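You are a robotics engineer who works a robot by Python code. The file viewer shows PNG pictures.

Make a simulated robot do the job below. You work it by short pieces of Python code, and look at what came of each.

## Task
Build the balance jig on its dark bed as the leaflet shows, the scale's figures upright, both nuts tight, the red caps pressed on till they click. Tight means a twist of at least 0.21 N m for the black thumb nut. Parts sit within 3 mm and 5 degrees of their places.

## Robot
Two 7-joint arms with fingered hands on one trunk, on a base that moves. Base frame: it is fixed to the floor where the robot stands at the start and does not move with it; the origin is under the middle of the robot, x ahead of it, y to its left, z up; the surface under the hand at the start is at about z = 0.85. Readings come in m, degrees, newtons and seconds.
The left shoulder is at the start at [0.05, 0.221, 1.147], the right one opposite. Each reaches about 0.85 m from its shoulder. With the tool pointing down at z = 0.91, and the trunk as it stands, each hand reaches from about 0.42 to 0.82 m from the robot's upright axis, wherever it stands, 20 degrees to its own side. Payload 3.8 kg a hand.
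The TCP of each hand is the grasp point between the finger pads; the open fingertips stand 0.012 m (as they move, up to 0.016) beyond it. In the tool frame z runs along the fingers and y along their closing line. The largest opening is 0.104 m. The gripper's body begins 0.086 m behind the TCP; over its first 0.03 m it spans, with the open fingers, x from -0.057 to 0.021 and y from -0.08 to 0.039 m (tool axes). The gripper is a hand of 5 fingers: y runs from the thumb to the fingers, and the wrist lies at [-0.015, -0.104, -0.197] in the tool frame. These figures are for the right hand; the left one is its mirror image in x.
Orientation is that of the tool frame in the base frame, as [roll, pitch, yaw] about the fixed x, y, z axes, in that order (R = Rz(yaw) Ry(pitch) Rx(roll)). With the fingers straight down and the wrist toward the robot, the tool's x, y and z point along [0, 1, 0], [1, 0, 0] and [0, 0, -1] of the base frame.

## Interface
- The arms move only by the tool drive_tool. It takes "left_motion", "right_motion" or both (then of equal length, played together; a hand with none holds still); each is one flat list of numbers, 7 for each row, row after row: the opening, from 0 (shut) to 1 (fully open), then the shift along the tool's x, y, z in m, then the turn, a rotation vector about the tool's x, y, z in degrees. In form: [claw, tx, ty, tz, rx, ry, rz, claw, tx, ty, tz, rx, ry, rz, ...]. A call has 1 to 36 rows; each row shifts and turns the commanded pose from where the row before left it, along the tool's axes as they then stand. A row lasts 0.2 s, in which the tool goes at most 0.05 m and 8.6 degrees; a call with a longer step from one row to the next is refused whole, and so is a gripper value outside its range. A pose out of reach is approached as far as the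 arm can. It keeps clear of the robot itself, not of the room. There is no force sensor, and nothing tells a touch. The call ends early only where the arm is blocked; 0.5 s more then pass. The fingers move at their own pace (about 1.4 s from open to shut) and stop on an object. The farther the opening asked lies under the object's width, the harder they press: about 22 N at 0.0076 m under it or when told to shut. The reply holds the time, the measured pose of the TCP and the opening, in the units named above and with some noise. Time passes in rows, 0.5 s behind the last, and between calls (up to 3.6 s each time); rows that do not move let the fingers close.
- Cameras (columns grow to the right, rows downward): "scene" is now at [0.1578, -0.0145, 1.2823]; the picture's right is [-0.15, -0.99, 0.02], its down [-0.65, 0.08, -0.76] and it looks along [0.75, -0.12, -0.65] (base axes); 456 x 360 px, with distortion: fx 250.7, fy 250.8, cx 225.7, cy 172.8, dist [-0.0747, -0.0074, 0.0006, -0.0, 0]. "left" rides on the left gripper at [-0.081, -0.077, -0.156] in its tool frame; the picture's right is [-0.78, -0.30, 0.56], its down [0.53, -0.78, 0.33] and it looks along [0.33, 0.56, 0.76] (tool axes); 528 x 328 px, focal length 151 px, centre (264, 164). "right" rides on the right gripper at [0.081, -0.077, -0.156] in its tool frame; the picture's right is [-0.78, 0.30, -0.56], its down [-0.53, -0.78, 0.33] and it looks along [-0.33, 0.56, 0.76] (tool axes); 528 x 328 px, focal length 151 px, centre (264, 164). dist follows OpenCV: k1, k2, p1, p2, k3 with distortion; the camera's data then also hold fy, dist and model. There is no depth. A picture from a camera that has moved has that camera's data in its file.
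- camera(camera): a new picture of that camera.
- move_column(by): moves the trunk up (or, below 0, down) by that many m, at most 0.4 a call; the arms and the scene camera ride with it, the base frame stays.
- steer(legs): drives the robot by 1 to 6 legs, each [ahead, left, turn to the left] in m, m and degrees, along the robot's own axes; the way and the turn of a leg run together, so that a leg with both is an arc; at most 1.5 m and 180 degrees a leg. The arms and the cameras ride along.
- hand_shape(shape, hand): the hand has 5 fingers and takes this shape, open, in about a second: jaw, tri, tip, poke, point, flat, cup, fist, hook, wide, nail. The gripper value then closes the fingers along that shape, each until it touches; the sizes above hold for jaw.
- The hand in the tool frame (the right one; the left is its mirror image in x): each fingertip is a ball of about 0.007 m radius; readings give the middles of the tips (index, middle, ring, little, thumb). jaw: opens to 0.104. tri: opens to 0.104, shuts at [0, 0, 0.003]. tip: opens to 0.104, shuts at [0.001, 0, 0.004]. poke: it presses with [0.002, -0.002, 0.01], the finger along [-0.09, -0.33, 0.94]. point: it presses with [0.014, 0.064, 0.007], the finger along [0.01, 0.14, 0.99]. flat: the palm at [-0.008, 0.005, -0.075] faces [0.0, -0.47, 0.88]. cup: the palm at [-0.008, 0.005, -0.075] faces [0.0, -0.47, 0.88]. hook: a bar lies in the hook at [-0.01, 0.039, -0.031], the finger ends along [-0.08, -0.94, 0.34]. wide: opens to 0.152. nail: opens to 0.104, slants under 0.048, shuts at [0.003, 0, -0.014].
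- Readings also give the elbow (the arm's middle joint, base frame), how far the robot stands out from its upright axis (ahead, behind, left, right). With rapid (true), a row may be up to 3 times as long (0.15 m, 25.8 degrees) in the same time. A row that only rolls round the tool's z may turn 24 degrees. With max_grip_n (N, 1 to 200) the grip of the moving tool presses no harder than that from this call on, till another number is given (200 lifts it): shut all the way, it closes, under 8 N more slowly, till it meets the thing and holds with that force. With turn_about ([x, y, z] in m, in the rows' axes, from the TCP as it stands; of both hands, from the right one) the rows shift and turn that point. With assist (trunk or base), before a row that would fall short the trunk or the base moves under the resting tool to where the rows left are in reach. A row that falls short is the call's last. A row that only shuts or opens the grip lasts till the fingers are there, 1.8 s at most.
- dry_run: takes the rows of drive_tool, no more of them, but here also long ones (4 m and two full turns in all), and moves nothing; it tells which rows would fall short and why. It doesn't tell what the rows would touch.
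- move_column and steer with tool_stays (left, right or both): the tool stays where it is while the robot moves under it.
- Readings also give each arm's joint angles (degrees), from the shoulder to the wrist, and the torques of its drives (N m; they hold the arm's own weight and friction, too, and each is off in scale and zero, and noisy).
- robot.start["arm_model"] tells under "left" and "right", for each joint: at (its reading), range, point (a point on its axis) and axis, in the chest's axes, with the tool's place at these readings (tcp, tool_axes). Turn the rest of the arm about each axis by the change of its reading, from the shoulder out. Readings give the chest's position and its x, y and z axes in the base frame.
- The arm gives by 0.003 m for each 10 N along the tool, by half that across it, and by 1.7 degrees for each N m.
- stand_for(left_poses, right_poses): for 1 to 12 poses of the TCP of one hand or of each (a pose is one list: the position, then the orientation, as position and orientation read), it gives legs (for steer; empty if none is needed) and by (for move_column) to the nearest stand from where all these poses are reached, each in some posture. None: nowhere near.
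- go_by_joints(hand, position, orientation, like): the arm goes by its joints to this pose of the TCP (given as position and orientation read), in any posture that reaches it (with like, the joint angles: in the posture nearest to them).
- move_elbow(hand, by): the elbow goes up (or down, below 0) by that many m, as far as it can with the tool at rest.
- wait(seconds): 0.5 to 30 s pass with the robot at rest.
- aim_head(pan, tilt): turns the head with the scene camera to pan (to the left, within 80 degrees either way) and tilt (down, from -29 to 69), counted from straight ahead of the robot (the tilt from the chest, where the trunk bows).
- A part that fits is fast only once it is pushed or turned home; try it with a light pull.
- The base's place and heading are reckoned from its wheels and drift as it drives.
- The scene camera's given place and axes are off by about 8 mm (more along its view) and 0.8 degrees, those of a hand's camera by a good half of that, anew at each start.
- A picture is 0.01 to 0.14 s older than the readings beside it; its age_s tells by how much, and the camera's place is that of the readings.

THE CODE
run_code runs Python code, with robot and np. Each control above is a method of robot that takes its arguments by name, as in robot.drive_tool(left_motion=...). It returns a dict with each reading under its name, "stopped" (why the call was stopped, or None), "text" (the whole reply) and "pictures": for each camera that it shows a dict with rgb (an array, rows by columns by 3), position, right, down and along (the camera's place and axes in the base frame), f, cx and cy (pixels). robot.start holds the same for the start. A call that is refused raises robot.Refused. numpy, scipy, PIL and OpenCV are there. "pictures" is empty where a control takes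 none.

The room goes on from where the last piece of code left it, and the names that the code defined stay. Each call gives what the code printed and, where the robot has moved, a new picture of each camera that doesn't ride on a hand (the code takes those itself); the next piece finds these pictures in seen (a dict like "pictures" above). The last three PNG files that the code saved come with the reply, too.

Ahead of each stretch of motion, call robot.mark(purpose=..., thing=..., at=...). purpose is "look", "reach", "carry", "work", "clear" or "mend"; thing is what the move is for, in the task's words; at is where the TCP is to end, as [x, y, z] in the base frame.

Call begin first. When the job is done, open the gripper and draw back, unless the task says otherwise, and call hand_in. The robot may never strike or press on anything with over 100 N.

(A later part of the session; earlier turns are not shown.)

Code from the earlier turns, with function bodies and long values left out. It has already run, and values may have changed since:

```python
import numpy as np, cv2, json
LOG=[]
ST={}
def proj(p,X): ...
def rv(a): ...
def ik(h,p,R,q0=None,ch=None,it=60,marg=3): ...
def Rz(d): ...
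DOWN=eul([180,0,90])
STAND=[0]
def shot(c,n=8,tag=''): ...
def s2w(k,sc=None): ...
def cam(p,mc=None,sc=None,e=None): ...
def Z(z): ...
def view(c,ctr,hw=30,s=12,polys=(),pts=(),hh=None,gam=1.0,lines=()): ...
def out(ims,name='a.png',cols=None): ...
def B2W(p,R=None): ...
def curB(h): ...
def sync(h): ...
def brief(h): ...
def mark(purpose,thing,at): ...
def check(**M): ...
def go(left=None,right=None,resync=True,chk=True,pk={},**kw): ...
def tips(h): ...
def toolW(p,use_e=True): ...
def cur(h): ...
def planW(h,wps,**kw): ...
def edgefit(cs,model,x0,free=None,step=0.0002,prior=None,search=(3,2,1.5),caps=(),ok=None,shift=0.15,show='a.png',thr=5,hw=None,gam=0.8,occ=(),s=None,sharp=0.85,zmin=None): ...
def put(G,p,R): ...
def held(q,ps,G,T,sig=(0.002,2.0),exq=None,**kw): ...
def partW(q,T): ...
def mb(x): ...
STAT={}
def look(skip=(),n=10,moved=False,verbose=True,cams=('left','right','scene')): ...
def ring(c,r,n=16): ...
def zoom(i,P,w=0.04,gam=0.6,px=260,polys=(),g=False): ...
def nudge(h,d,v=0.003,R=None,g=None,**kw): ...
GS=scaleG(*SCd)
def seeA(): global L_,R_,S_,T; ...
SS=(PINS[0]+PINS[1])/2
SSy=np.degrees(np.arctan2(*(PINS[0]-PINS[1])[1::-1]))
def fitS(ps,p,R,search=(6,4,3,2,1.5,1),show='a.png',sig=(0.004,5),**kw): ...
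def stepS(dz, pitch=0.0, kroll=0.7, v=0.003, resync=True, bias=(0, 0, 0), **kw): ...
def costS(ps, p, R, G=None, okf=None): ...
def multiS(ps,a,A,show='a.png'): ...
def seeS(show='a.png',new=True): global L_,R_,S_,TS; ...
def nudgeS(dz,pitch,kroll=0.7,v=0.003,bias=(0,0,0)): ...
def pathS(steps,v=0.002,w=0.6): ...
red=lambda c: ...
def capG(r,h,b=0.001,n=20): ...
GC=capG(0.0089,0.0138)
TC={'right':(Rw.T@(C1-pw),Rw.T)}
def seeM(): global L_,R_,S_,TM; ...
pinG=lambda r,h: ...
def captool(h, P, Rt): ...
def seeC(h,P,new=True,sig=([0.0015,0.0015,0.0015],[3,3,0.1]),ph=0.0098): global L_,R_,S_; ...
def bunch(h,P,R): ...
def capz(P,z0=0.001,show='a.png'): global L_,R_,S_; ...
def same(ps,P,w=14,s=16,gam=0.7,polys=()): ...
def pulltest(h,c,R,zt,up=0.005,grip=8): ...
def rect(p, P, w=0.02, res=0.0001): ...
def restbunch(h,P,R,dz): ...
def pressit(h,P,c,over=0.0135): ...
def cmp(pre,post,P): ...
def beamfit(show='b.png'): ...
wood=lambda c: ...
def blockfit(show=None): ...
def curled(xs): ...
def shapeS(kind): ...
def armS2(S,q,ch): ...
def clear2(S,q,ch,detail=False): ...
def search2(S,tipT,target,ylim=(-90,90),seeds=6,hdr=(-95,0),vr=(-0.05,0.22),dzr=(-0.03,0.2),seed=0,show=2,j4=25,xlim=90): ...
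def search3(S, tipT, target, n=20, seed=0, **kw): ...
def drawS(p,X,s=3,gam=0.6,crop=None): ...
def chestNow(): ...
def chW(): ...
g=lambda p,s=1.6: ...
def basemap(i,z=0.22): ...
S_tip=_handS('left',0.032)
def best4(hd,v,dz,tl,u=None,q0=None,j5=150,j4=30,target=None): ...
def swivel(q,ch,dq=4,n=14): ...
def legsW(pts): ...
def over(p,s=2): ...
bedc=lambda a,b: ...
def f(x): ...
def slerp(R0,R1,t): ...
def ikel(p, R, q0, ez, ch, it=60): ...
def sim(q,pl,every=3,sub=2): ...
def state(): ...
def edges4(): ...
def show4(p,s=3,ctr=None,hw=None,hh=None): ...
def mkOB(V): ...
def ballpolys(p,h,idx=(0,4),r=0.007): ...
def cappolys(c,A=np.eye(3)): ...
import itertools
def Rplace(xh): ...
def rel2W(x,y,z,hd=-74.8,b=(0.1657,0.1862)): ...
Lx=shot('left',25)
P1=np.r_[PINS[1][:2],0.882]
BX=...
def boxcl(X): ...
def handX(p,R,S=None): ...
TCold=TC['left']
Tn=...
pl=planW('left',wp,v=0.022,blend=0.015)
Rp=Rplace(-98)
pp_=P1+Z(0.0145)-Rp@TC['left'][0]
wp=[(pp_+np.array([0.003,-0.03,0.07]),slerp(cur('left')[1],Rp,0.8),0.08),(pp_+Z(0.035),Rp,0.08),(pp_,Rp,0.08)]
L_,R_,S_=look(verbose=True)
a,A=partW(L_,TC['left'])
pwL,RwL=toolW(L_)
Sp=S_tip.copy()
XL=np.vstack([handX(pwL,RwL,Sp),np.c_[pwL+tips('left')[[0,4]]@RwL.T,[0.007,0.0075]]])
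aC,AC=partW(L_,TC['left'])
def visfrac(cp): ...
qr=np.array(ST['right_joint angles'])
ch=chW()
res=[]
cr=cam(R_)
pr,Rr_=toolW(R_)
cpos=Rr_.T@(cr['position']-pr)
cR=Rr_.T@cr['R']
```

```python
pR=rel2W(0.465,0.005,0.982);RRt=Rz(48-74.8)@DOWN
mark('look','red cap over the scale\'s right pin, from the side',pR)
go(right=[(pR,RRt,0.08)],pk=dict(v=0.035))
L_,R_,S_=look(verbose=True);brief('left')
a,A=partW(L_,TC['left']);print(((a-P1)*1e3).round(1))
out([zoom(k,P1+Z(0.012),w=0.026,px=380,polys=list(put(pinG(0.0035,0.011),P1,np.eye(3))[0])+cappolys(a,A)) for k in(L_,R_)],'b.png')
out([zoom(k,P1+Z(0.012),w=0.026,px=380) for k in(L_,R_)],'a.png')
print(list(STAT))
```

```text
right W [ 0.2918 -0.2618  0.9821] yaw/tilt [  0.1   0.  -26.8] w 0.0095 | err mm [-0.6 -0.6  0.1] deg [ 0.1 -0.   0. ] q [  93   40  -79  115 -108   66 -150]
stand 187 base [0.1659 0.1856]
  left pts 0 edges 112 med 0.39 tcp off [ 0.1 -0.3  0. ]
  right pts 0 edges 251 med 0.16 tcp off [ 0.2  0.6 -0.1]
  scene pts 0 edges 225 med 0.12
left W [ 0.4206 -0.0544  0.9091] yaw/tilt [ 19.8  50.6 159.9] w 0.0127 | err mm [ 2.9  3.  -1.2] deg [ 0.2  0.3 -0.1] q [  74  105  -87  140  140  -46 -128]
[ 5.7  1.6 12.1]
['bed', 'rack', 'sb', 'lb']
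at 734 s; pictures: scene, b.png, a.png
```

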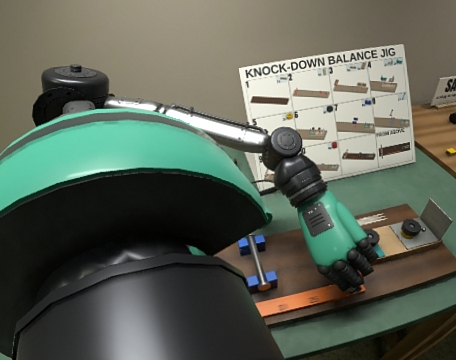

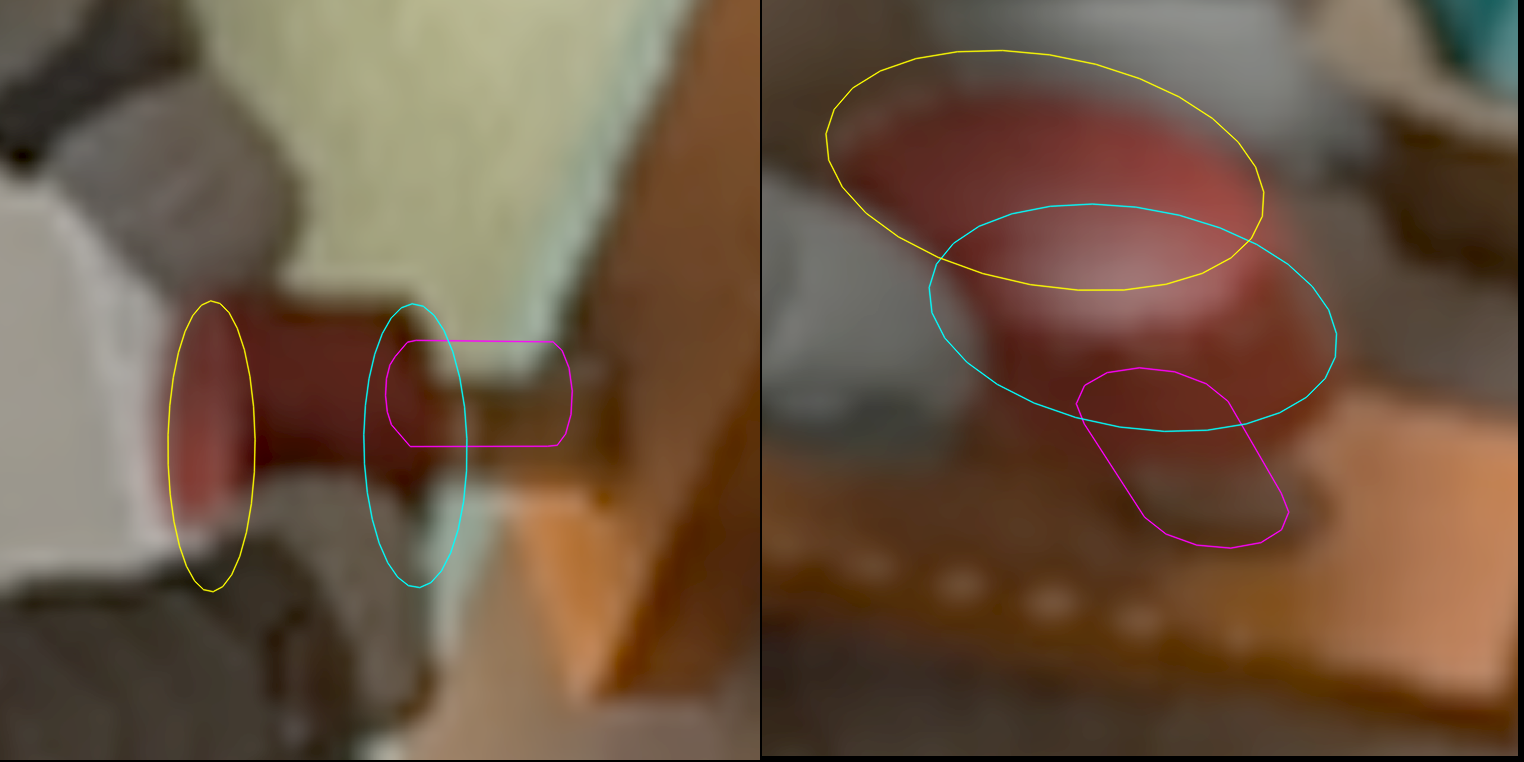

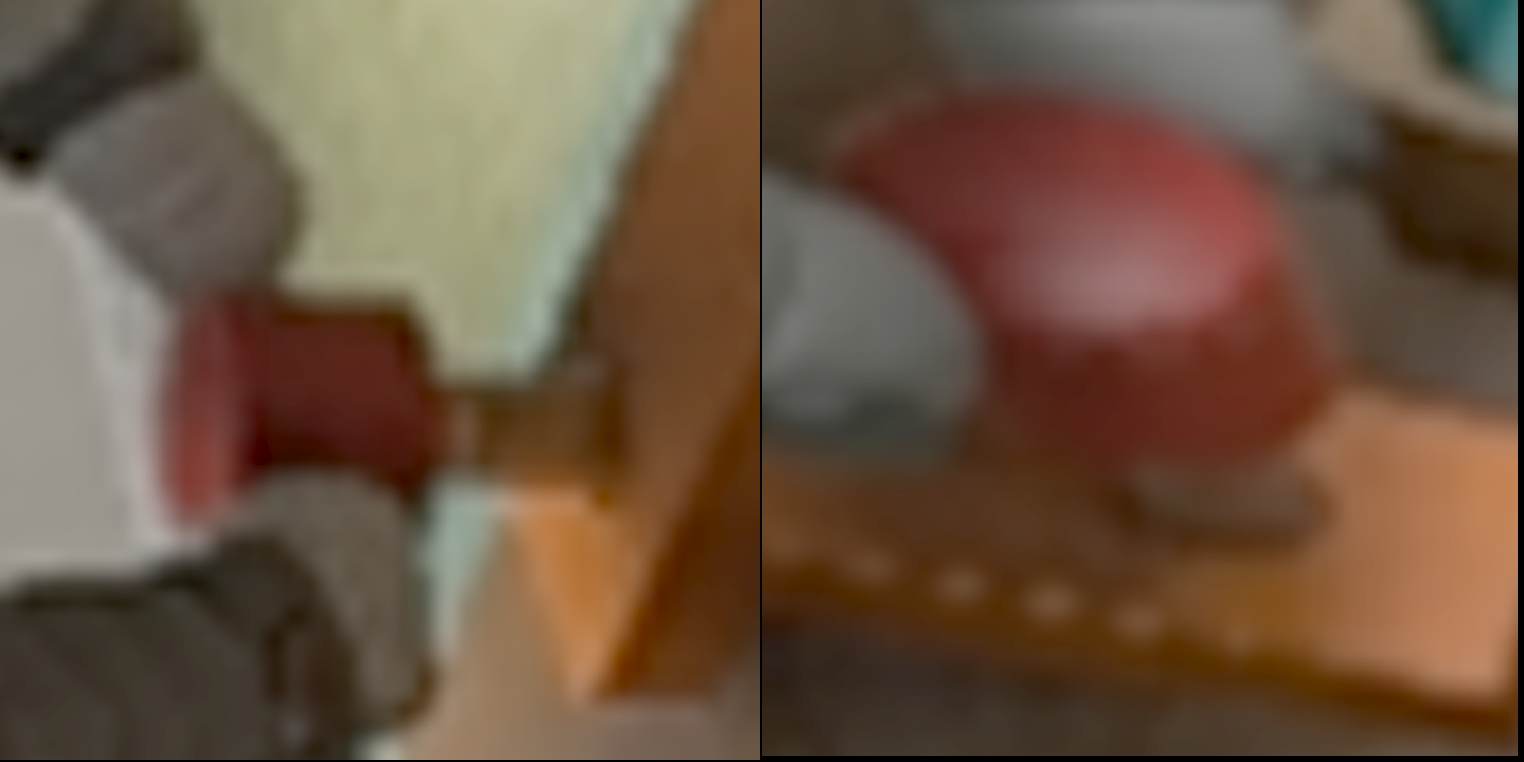

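```python
def shiftcam(p,dx,dy):
    # the pin is seen (dx,dy) px off its projection: move the camera to match
    c=cam(p);z=(P1-c['position'])@c['along'];d=-(dx*c['right']+dy*c['down'])*z/151;A,t=s2w(p['stand']);p['e']=p['e'].copy();p['e'][:3]+=A.T@d;print('cam shift',(d*1e3).round(1))
c=cam(L_);uv=proj(c,(P1+Z(0.012))[None])[0];print(uv)
pinP=list(put(pinG(0.0035,0.011),P1,np.eye(3))[0])
out([view(c,uv,20,20,gam=0.6,polys=pinP),view(c,uv,20,20,gam=0.6)],'a.png')
```

```text
[269.7766 197.1984]
at 734 s; pictures: a.png
```

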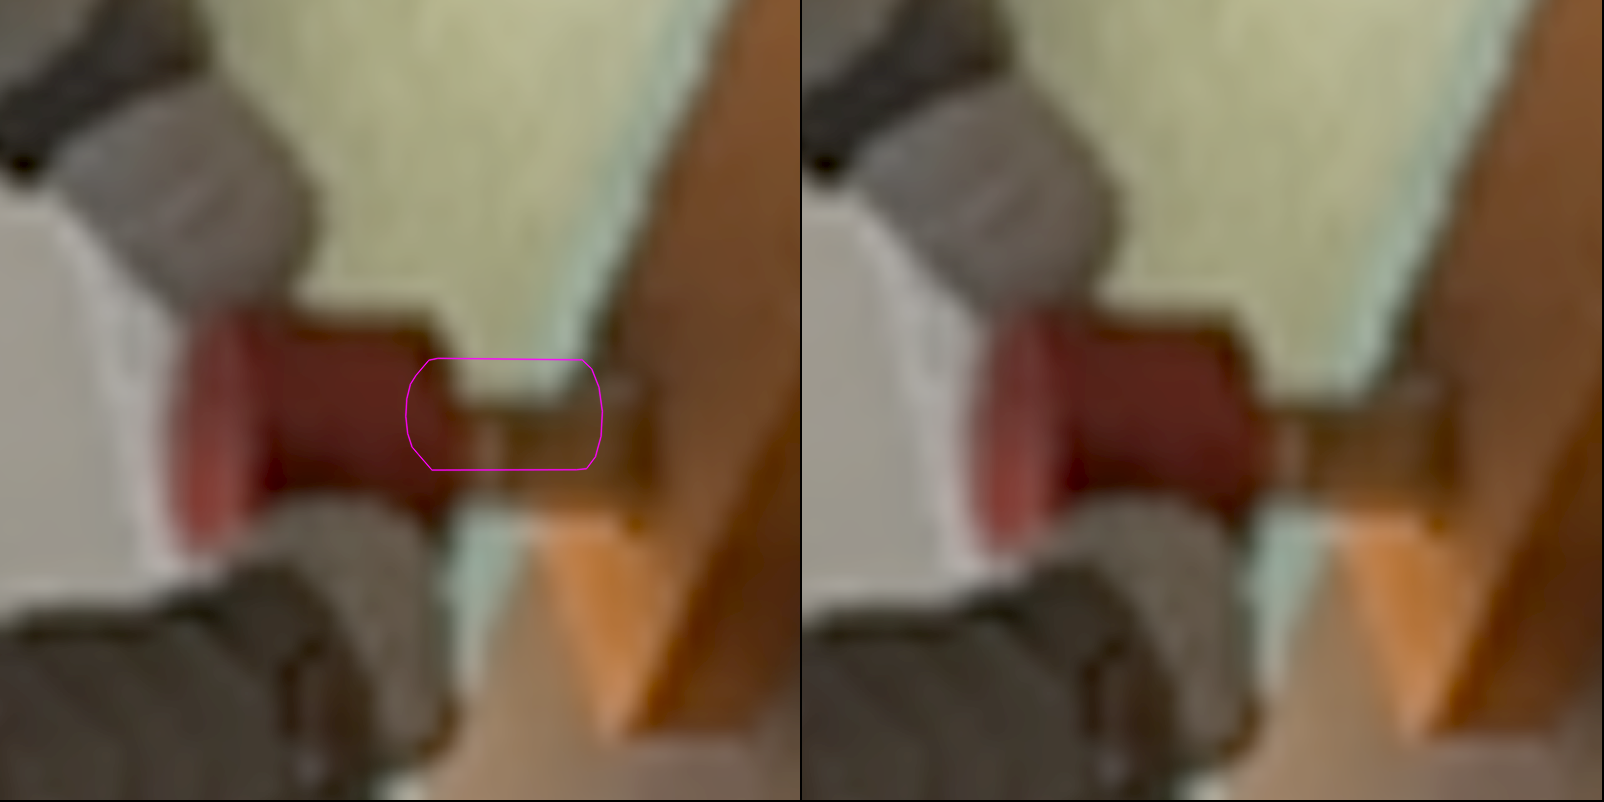

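```python
shiftcam(L_,2.3,2.1)
scP=put(GS,SS,Rz(SSy))[0] if 'GS' in globals() else []
c=cam(L_);im=view(c,(330,150),110,4,hh=110,polys=pinP+list(scP),gam=0.6,lines=[np.array([bedc(-1,-1),bedc(-1,1),bedc(1,1),bedc(1,-1),bedc(-1,-1)])[:2][::-1]] if False else ())
a,A=partW(L_,TC['left'])
x,sd=edgefit([cam(L_),cam(R_)],lambda x:put(GC,a+x[:3],rv(np.radians(x[3:]))@A),np.zeros(6),step=[2e-4]*3+[.15]*3,prior=[(i,0,s) for i,s in enumerate([.004]*3+[5,5,.1])],search=(3,2,1.5,1),ok=red,sharp=0.5,hw=22,s=14,gam=0.6,show='a.png')
aN=a+x[:3];AN=rv(np.radians(x[3:]))@A;print(x.round(4),sd.round(4),edgefit.D,'cap-seat',((aN-P1)*1e3).round(1),'axis',np.degrees(AN[:2,2]).round(1))
out([im,over(L_,2)],'b.png')
```

```text
cam shift [-2.2  1.4  3. ]
[-0.0022 -0.0023  0.0003  0.3405  1.7156 -0.0001] [0.0006 0.0007 0.0004 3.2829 3.6618 0.1   ] [[ 0.002  -0.0319]
 [ 0.0212 -0.0135]] cap-seat [ 1.3  0.7 15.3] axis [ 1.7 -0.4]
at 734 s; pictures: a.png
```

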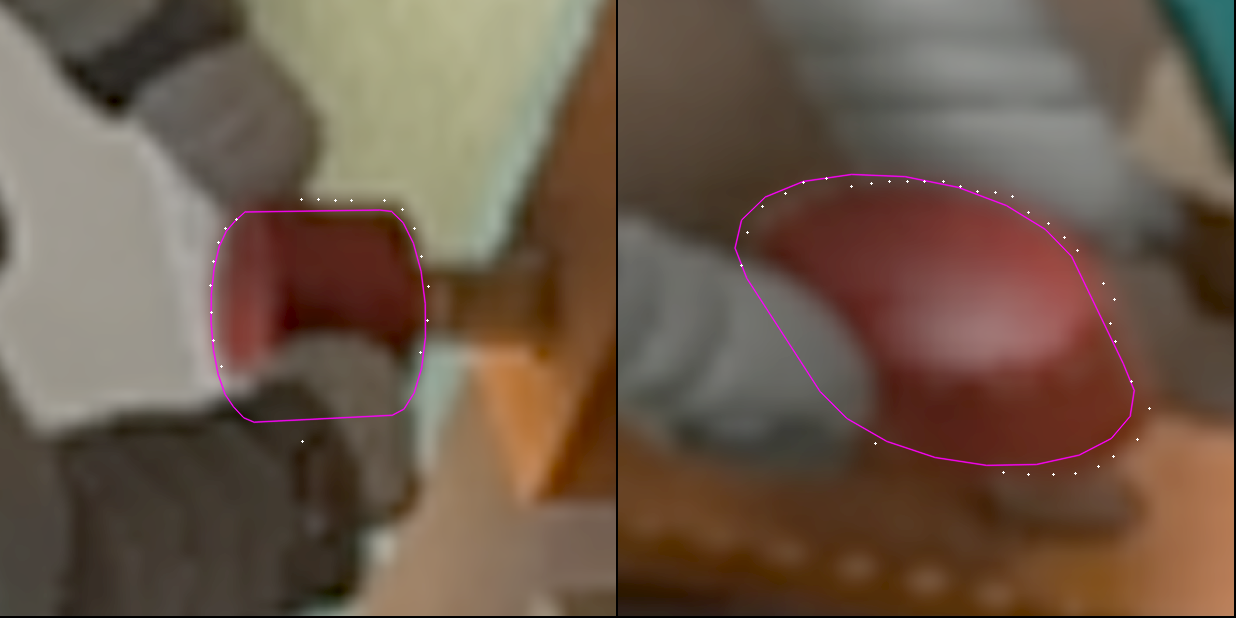

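```python
def capfit(ps,a,A,n=3,rot=4,show='a.png',search=(2,1.5),caps=()):
    for i in range(n):
        x,sd=edgefit([cam(p) for p in ps],lambda x:put(GC,a+x[:3],rv(np.radians(x[3:]))@A),np.zeros(6),step=[2e-4]*3+[.15]*3,prior=[(i,0,s) for i,s in enumerate([.005]*3+[rot,rot,.1])],search=search,ok=red,sharp=0.5,hw=22,s=14,gam=0.6,show=show if i==n-1 else None,caps=caps)
        a=a+x[:3];A=rv(np.radians(x[3:]))@A;print((x[:3]*1e3).round(1),x[3:].round(1),(sd[:3]*1e3).round(1),'cap-seat',((a-P1)*1e3).round(1),'axis',np.degrees(A[:2,2]).round(1))
    return a,A
aN,AN=capfit([L_,R_],aN+np.array([-0.0009,0.0,0]),AN)
out([im],'b.png')
```

```text
[ 0.7 -0.3 -0.1] [ 0.7  1.8 -0. ] [0.5 0.6 0.3] cap-seat [ 1.1  0.4 15.2] axis [ 3.5 -1.2]
[-0.1  0.2 -0. ] [ 0.1  1.1 -0. ] [0.5 0.5 0.3] cap-seat [ 1.   0.6 15.2] axis [ 4.6 -1.3]
[-0.1  0.1 -0. ] [ 0.6  0.9 -0. ] [0.5 0.5 0.3] cap-seat [ 0.9  0.6 15.2] axis [ 5.5 -1.9]
at 734 s; pictures: a.png, b.png
```

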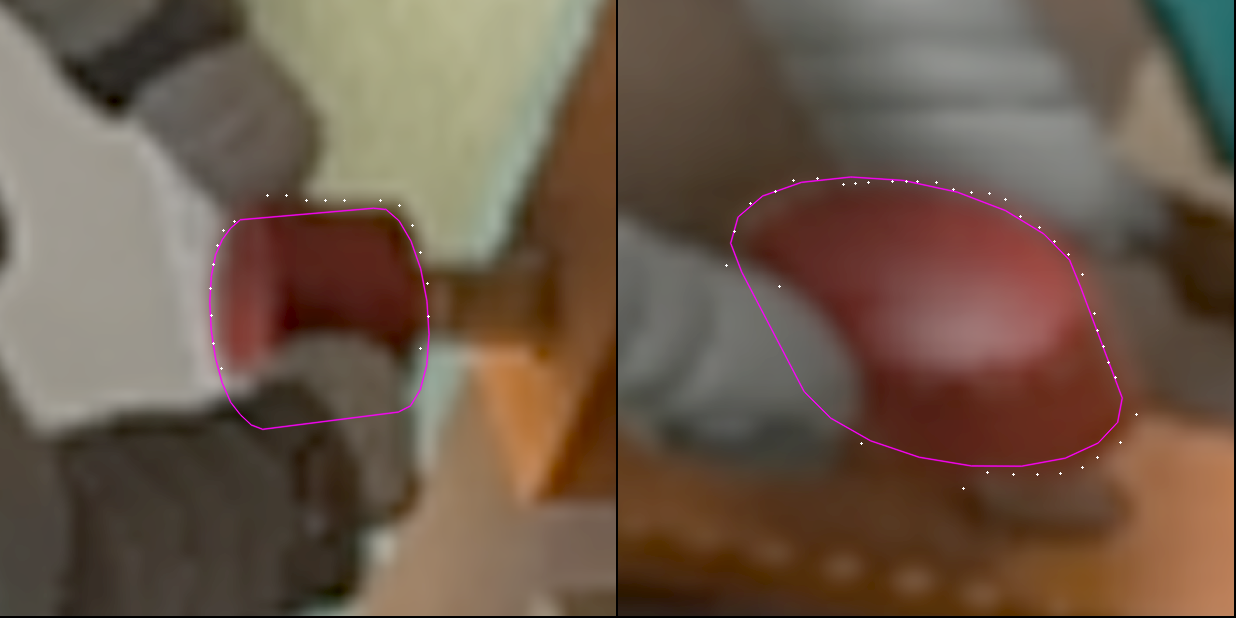

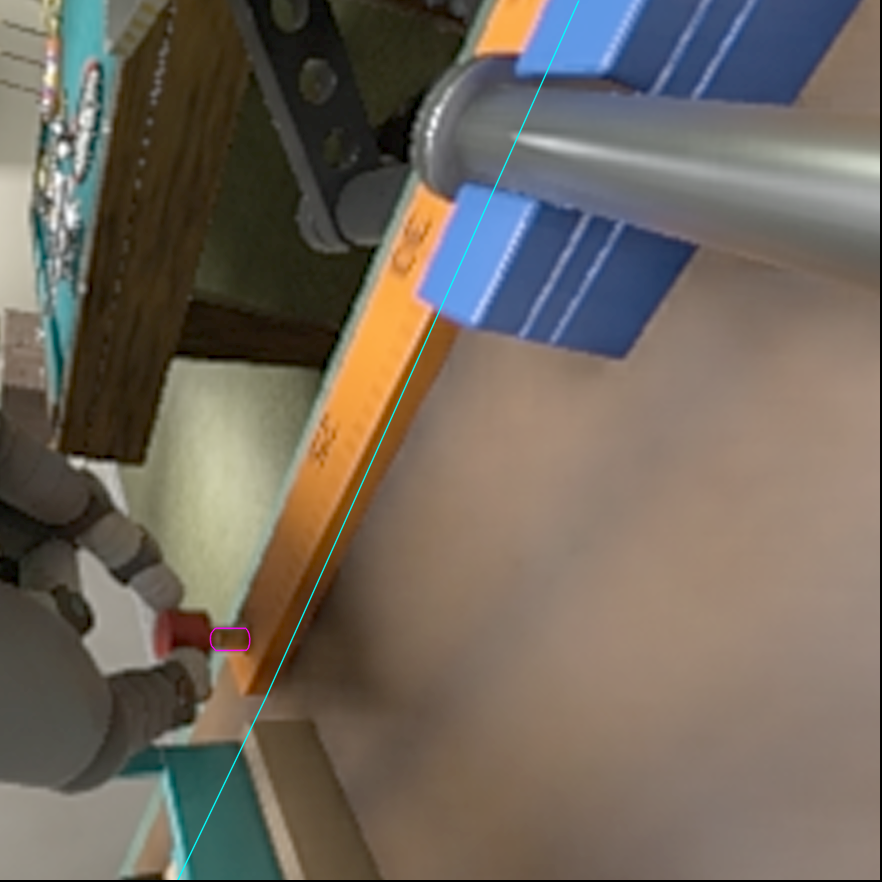

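```python
eL=L_['e'].copy();aP=P1+np.array([0.0001,0.0006,0.0152]);pP=curB('left')[0].copy()
mark('carry','red cap onto the scale\'s right pin',cur('left')[0]-Z(0.012))
nudge('left',(-0.1,-0.6,-3.6),v=0.002)
def look2(guess):
    global L_,R_,S_
    L_,R_,S_=look(verbose=False);L_['e']=eL.copy()
    a=aP+s2w(STAND[0])[0]@(curB('left')[0]-pP);print('by the arm',((a-P1)*1e3).round(1))
    ims=[]
    for p in(L_,R_):
        c=cam(p);uv=proj(c,(P1+Z(0.012))[None])[0];ims+=[view(c,uv,18,13,gam=0.6,polys=pinP+cappolys(a)),view(c,uv,18,13,gam=0.6)]
    out(ims,'a.png',cols=4);return a
a=look2(0)
```

```text
left W [ 0.4206 -0.0573  0.9069] yaw/tilt [ 19.9  50.5 159.9] w 0.0124 | err mm [3.  0.7 0.2] deg [ 0.2  0.3 -0.2] q [  74  105  -88  139  140  -46 -129]
F [-1.7 -1.  -2.2]
left W [ 0.4206 -0.0573  0.9069] yaw/tilt [ 19.9  50.5 159.9] w 0.0124 | err mm [3.  0.7 0.2] deg [ 0.2  0.3 -0.2] q [  74  105  -88  139  140  -46 -129]
by the arm [ 0.1 -2.3 13. ]
at 735 s; pictures: scene, a.png
```

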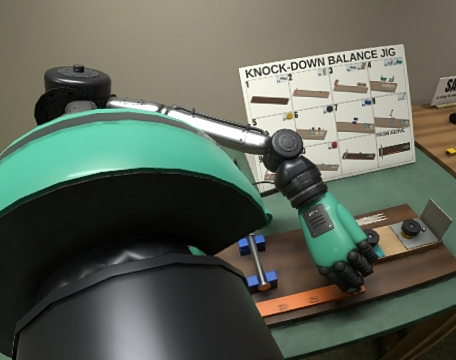

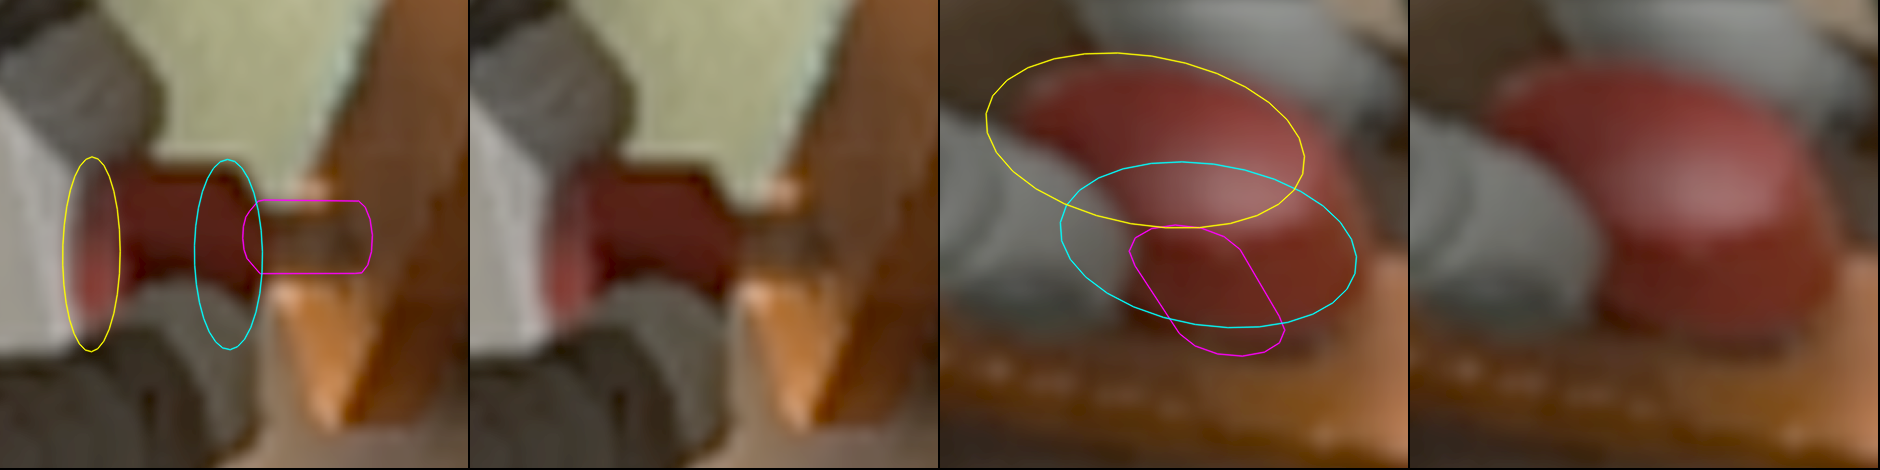

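```python
Rx_=shot('right',25);Rx_['e']=R_['e'].copy();Lx=shot('left',25);Lx['e']=L_['e'].copy()
def redmap(p):
    im=p['rgb'].astype(float);r,g,b=im[...,0],im[...,1],im[...,2];return (r-g)/(r+g+20)
def showred(p,a,A=np.eye(3),hw=20,s=18):
    c=cam(p);uv=proj(c,(P1+Z(0.012))[None])[0];q=dict(c);q['rgb']=np.repeat(np.clip(redmap(p)*500,0,255)[...,None],3,2).astype(np.uint8)
    return [view(c,uv,hw,s,gam=0.55,polys=pinP+cappolys(a,A)),view(q,uv,hw,s,polys=pinP+cappolys(a,A))]
out(showred(Rx_,a)+showred(Lx,a),'a.png',cols=2) if False else None
out(showred(Rx_,a,s=20),'a.png');out(showred(Lx,a,s=20),'b.png')
c=cam(Rx_)
for d in np.eye(3): print(d,((proj(c,(a+d*1e-3)[None])-proj(c,a[None]))[0]*20).round(1),((proj(cam(Lx),(a+d*1e-3)[None])-proj(cam(Lx),a[None]))[0]*20).round(1))
```

```text
[1. 0. 0.] [  5.7 -13.1] [ 4.  12.4]
[0. 1. 0.] [-25.1  -5.9] [  4.3 -10.9]
[0. 0. 1.] [ -6.6 -11. ] [-14.9  -0. ]
at 735 s; pictures: a.png, b.png
```

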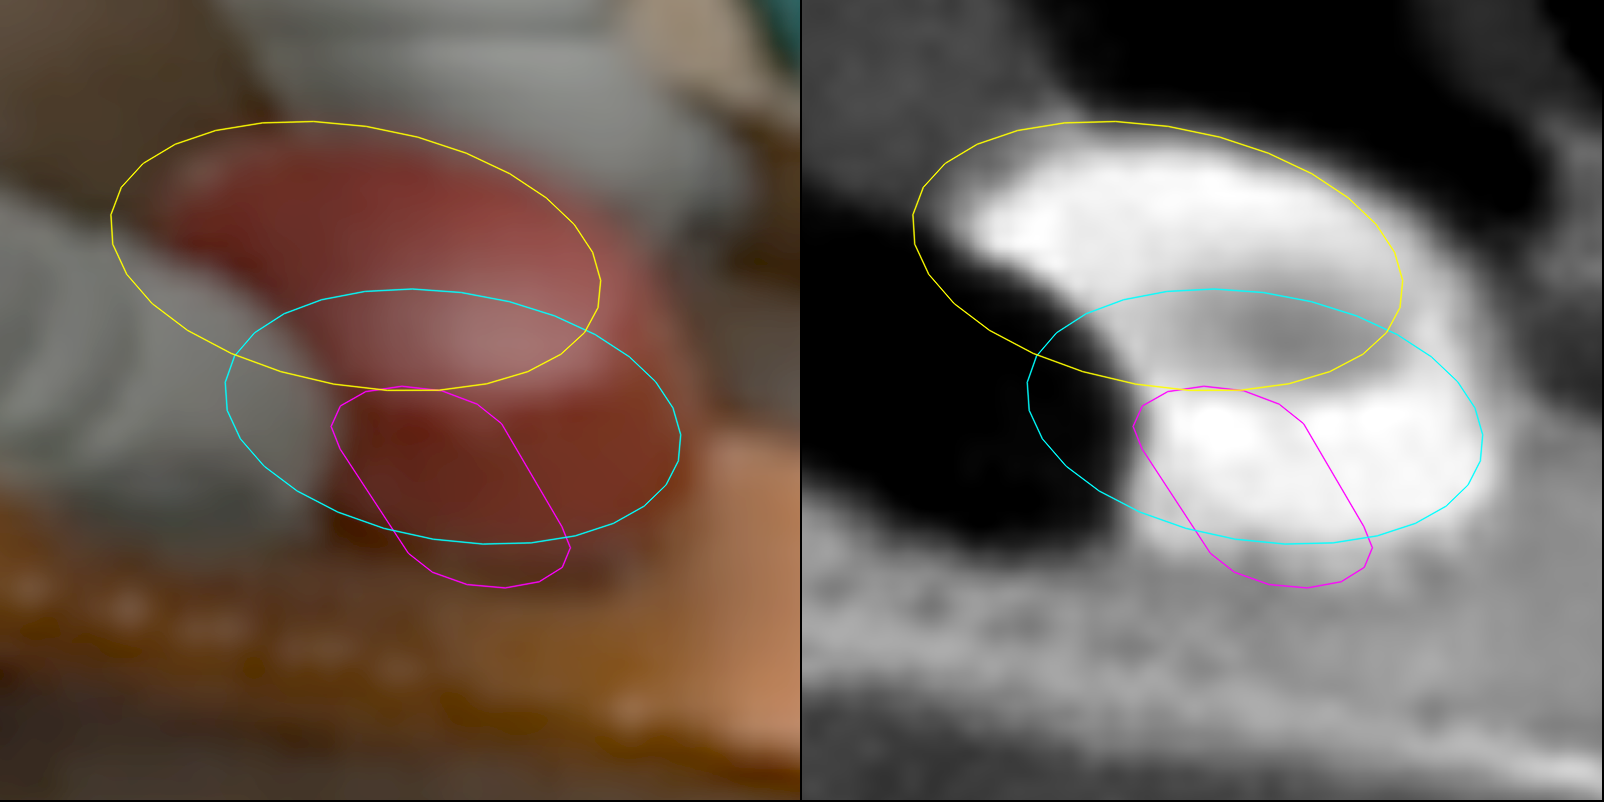

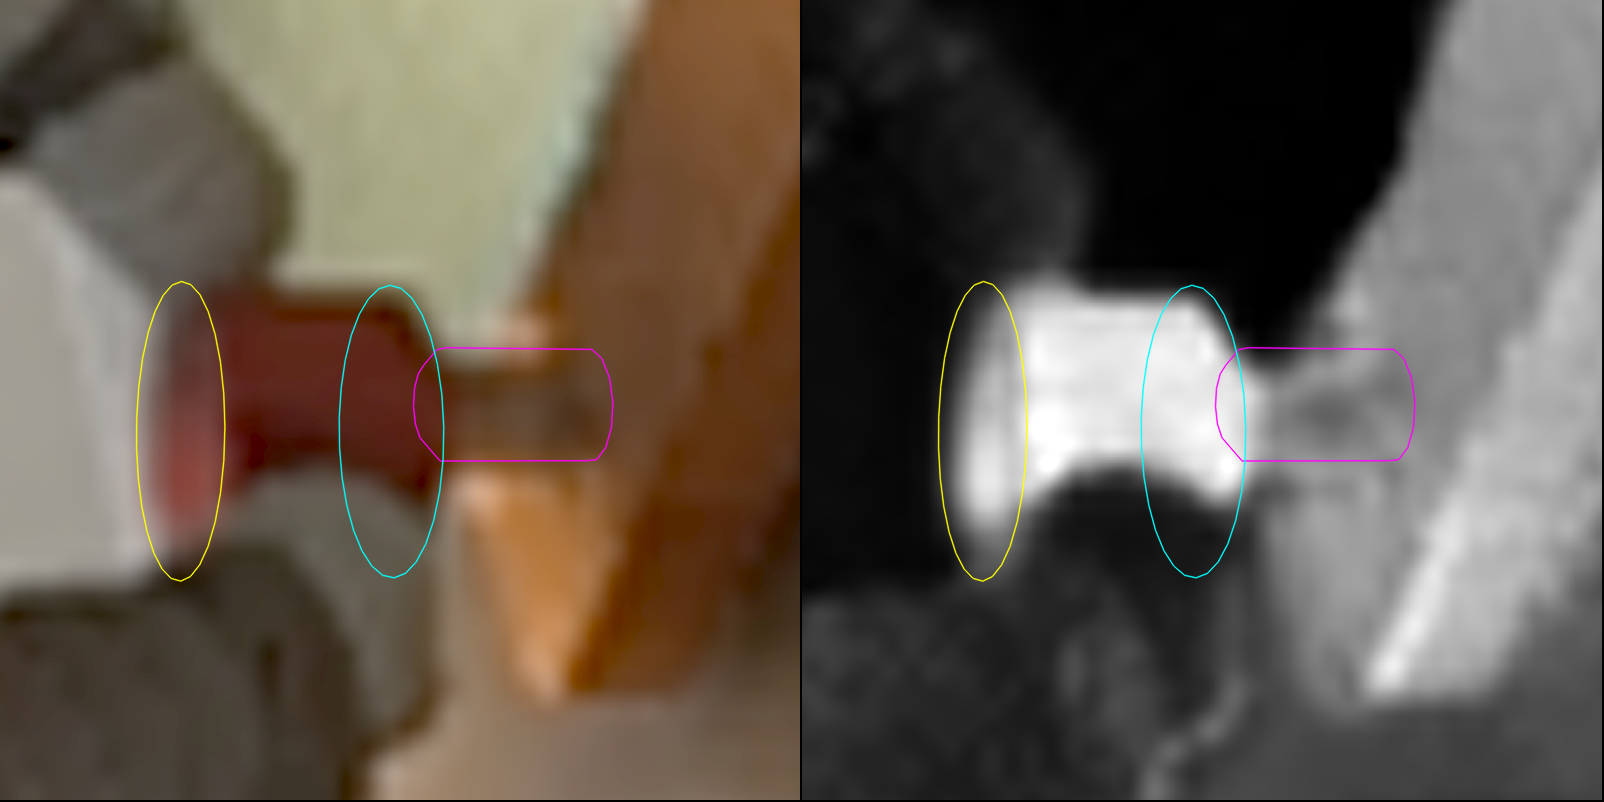

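```python
Rs_=[p for p in LOG if p['cam']=='right'][-3:];Ls_=[p for p in LOG if p['cam']=='left'][-3:]
print([(p['id'],p['st']['time']) for p in Rs_+Ls_])
R0_,L0_=Rs_[0],Ls_[0]
for p in(R0_,Rx_): print(proj(cam(p),P1[None]),proj(cam(p),(P1+np.array([-0.012,-0.012,0]))[None]))
def corr(a,b,x0,y0,x1,y1):
    A=a['rgb'].astype(np.float32).mean(2);B=b['rgb'].astype(np.float32).mean(2);W=np.eye(2,3,dtype=np.float32);W[:,2]=(x0,y0)
    cc,W=cv2.findTransformECC(np.ascontiguousarray(A[y0:y1,x0:x1]),B,W,cv2.MOTION_TRANSLATION,(3,100,1e-5),None,1);return (W[:,2]-(x0,y0)).round(2),round(cc,3)
uv=proj(cam(Rx_),P1[None])[0].astype(int);print(uv)
print('right static',corr(R0_,Rx_,uv[0]-10,uv[1]+5,uv[0]+30,uv[1]+25),'cap',corr(R0_,Rx_,uv[0]-20,uv[1]-24,uv[0]+6,uv[1]-8))
print('left fingers',corr(L0_,Lx,245,180,268,210),'left scale end',corr(L0_,Lx,276,204,292,220))
ims=[]
for p in(R0_,Rx_):
    c=cam(p);im=view(c,uv+[2,-4],26,15,gam=0.55,polys=pinP+[ring(P1,0.005,24)]);ims.append(im)
out(ims,'a.png')
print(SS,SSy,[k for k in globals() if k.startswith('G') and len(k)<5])
```

```text
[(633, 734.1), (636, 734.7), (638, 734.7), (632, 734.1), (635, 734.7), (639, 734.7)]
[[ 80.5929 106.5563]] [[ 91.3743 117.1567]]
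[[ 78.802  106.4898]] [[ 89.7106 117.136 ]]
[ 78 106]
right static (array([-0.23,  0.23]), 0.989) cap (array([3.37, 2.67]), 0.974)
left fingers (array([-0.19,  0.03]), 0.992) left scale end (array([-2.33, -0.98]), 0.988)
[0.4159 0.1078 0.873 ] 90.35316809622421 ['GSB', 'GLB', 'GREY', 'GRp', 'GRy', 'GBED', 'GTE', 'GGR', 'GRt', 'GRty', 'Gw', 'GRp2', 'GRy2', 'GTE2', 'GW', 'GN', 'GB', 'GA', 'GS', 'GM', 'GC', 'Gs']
at 735 s; pictures: a.png
```

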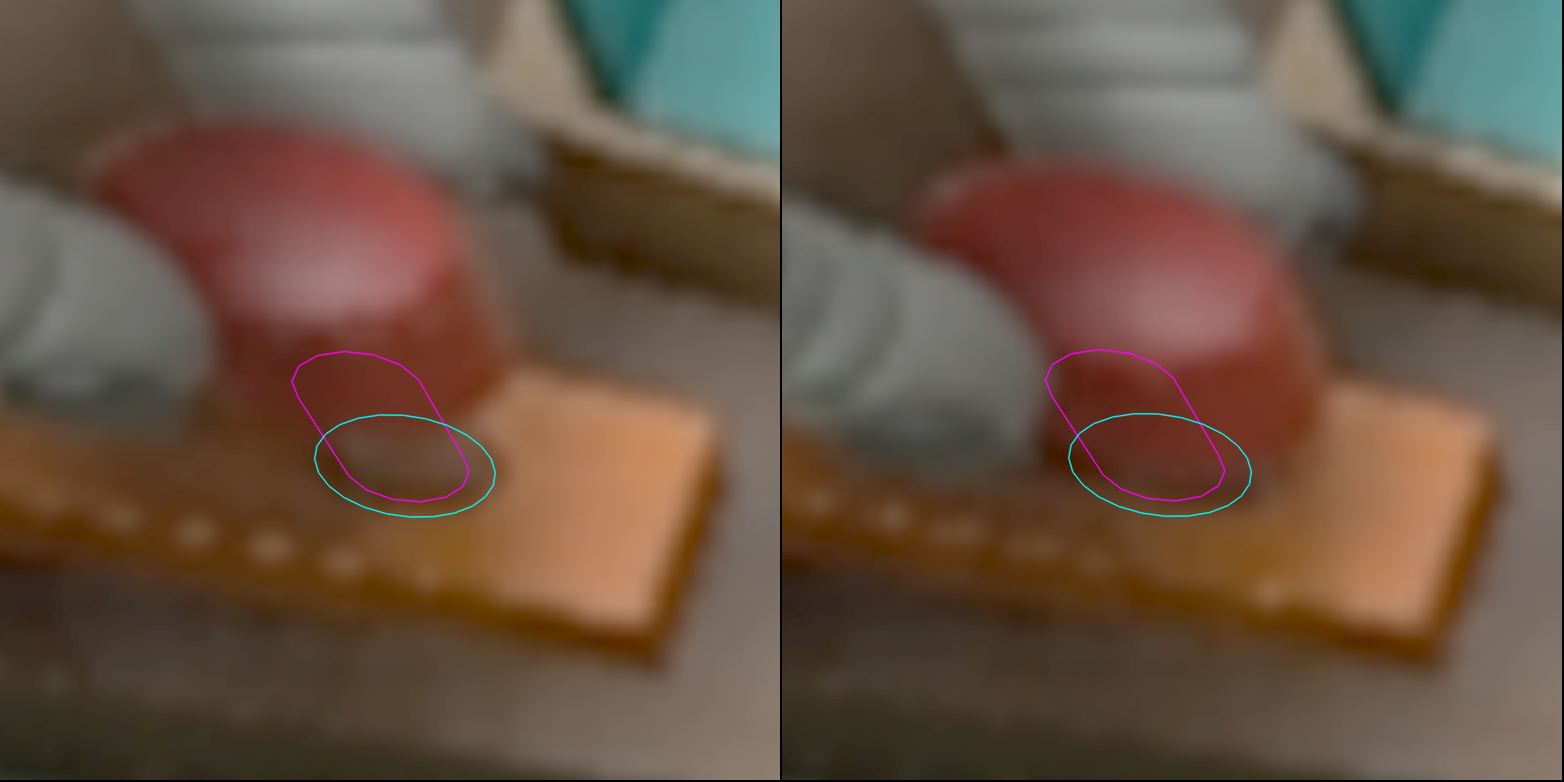

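```python
aP=P1+np.array([-0.0002,-0.0016,0.0118]);RP,LP=Rx_,Lx
c=cam(RP);JR=np.array([(proj(c,(aP+d*1e-3)[None])-proj(c,aP[None]))[0] for d in np.eye(3)]).T
c=cam(LP);JL=np.array([(proj(c,(aP+d*1e-3)[None])-proj(c,aP[None]))[0] for d in np.eye(3)]).T
def track():
    global Rn_,Ln_
    Rn_=shot('right',20);Ln_=shot('left',20)
    s,_=corr(RP,Rn_,68,113,108,133);k,c1=corr(RP,Rn_,61,85,87,101);f,c2=corr(LP,Ln_,253,186,268,204);e,c3=corr(LP,Ln_,274,203,290,219)
    b=np.r_[k-s,f-e];d,res,_,_=np.linalg.lstsq(np.vstack([JR,JL]),b,rcond=None)
    print('px',s,k,f,e,(c1,c2,c3),'moved',d.round(2),'res',np.sqrt(res).round(2),'cap-seat',((aP-P1)*1e3+d).round(1))
    out([view(cam(p),ct,20,11,gam=0.55) for p,ct in((LP,(270,198)),(Ln_,(270,198)),(RP,(78,99)),(Rn_,(78,99)))],'a.png',cols=4)
nudge('left',(0.2,1.3,0),v=0.002);track()
```

```text
left W [ 0.4187 -0.0562  0.9063] yaw/tilt [ 20.   50.8 159.8] w 0.0124 | err mm [ 1.6  0.7 -1.1] deg [ 0.1  0.3 -0.1] q [  73  105  -88  140  140  -46 -129]
F [ 0.8 -0.1  0.6]
left W [ 0.4187 -0.0562  0.9063] yaw/tilt [ 20.   50.8 159.8] w 0.0124 | err mm [ 1.6  0.7 -1.1] deg [ 0.1  0.3 -0.1] q [  73  105  -88  140  140  -46 -129]
px [-0.04  0.02] [-2.28 -0.07] [-0.02 -0.01] [-0.38  0.73] (0.991, 0.999, 0.986) moved [-0.22  1.64 -0.13] res [0.38] cap-seat [-0.4  0.  11.7]
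at 735 s; pictures: scene, a.png
```

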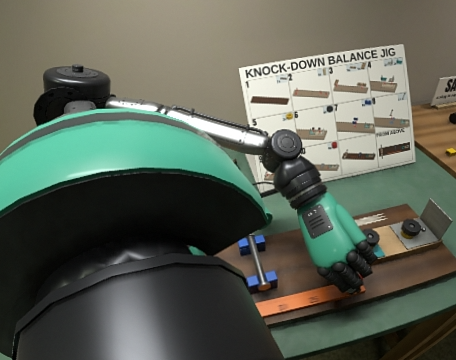

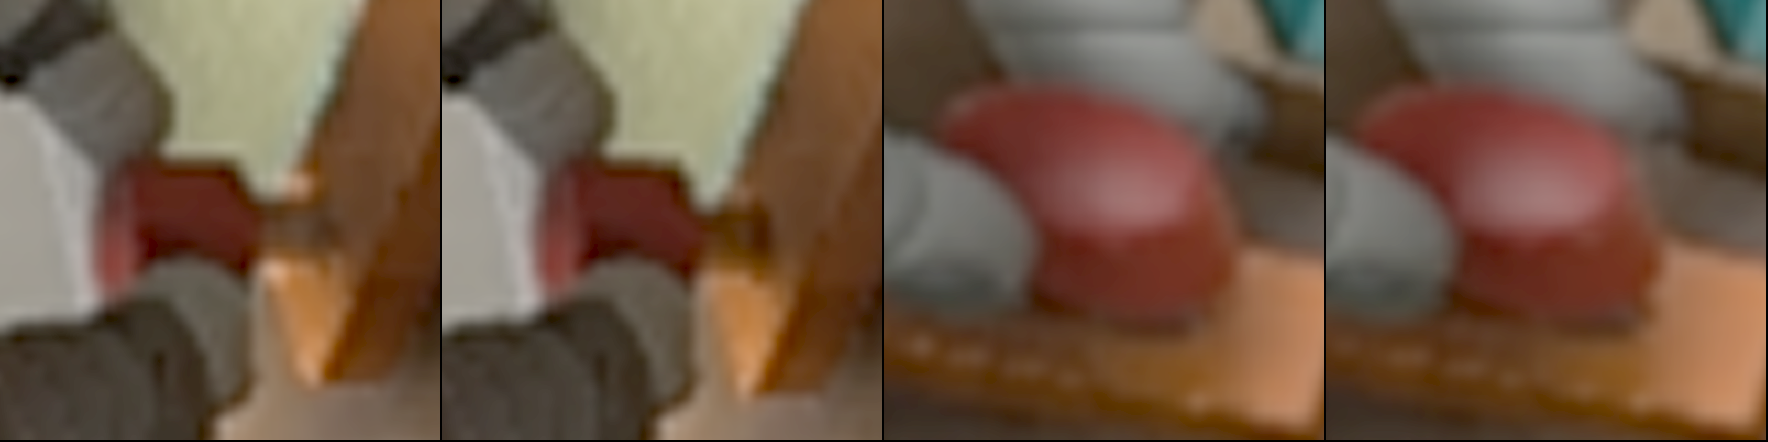

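```python
nudge('left',(0.3,0.3,-3.6),v=0.002);track()
```

```text
left W [ 0.4209 -0.0563  0.9037] yaw/tilt [ 20.   50.9 159.9] w 0.0123 | err mm [ 3.4  0.3 -0.1] deg [ 0.   0.3 -0. ] q [  73  105  -88  139  140  -46 -129]
F [-1.  -1.2 -1.6]
left W [ 0.4209 -0.0563  0.9037] yaw/tilt [ 20.   50.9 159.9] w 0.0123 | err mm [ 3.4  0.3 -0.1] deg [ 0.   0.3 -0. ] q [  73  105  -88  139  140  -46 -129]
px [0.04 0.  ] [-1.3   1.36] [-0.05 -0.02] [-2.23  0.9 ] (0.988, 0.998, 0.874) moved [-0.41  1.58 -2.63] res [0.26] cap-seat [-0.6 -0.   9.2]
at 736 s; pictures: scene, a.png
```

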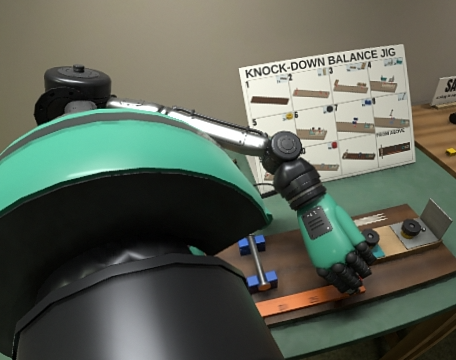

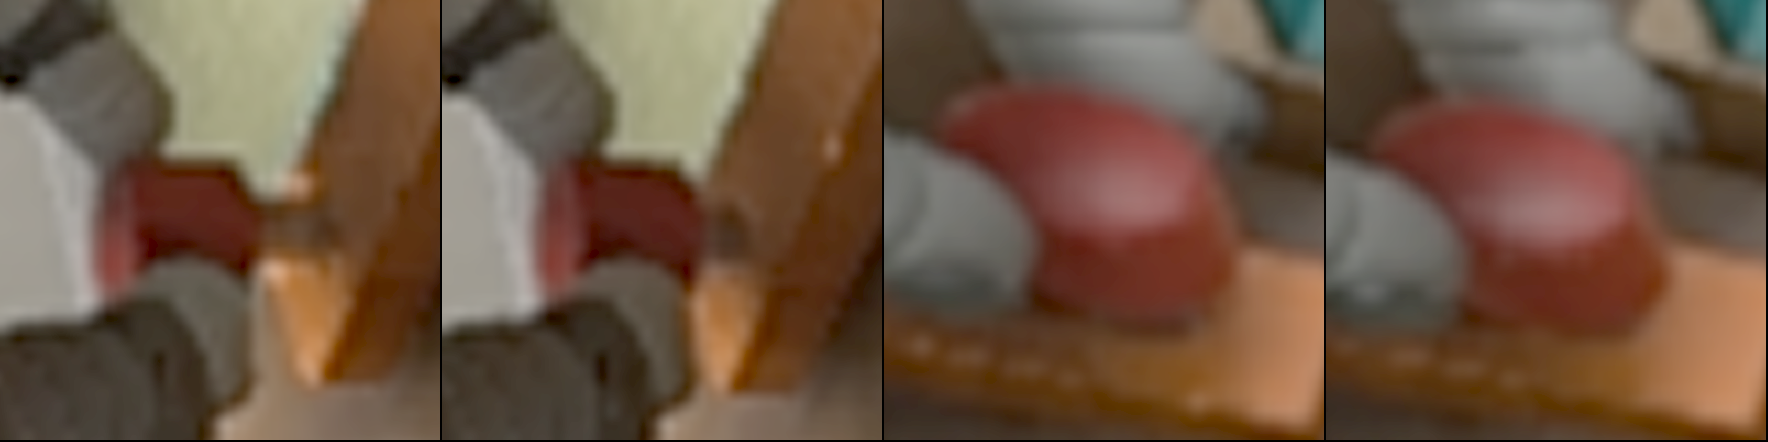

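```python
nudge('left',(0.2,0,-3.6),v=0.002)
try: track()
except Exception as e:
    print('track failed',str(e)[:60]);out([view(cam(p),ct,20,11,gam=0.55) for p,ct in((LP,(270,198)),(Ln_,(270,198)),(RP,(78,99)),(Rn_,(78,99)))],'a.png',cols=4)
```

```text
left W [ 0.4202 -0.0548  0.8998] yaw/tilt [ 20.1  50.9 159.6] w 0.0123 | err mm [ 2.6  1.8 -0.4] deg [-0.   0.3 -0.2] q [  73  104  -89  139  140  -45 -130]
F [0.2 0.8 1.2]
left W [ 0.4202 -0.0548  0.8998] yaw/tilt [ 20.1  50.9 159.6] w 0.0123 | err mm [ 2.6  1.8 -0.4] deg [-0.   0.3 -0.2] q [  73  104  -89  139  140  -45 -130]
px [-0.15  0.01] [0.62 3.95] [-0.05  0.03] [-1.11 -0.34] (0.986, 0.995, 0.504) moved [-2.25 -1.01 -2.64] res [1.6] cap-seat [-2.4 -2.6  9.2]
at 737 s; pictures: scene, a.png
```

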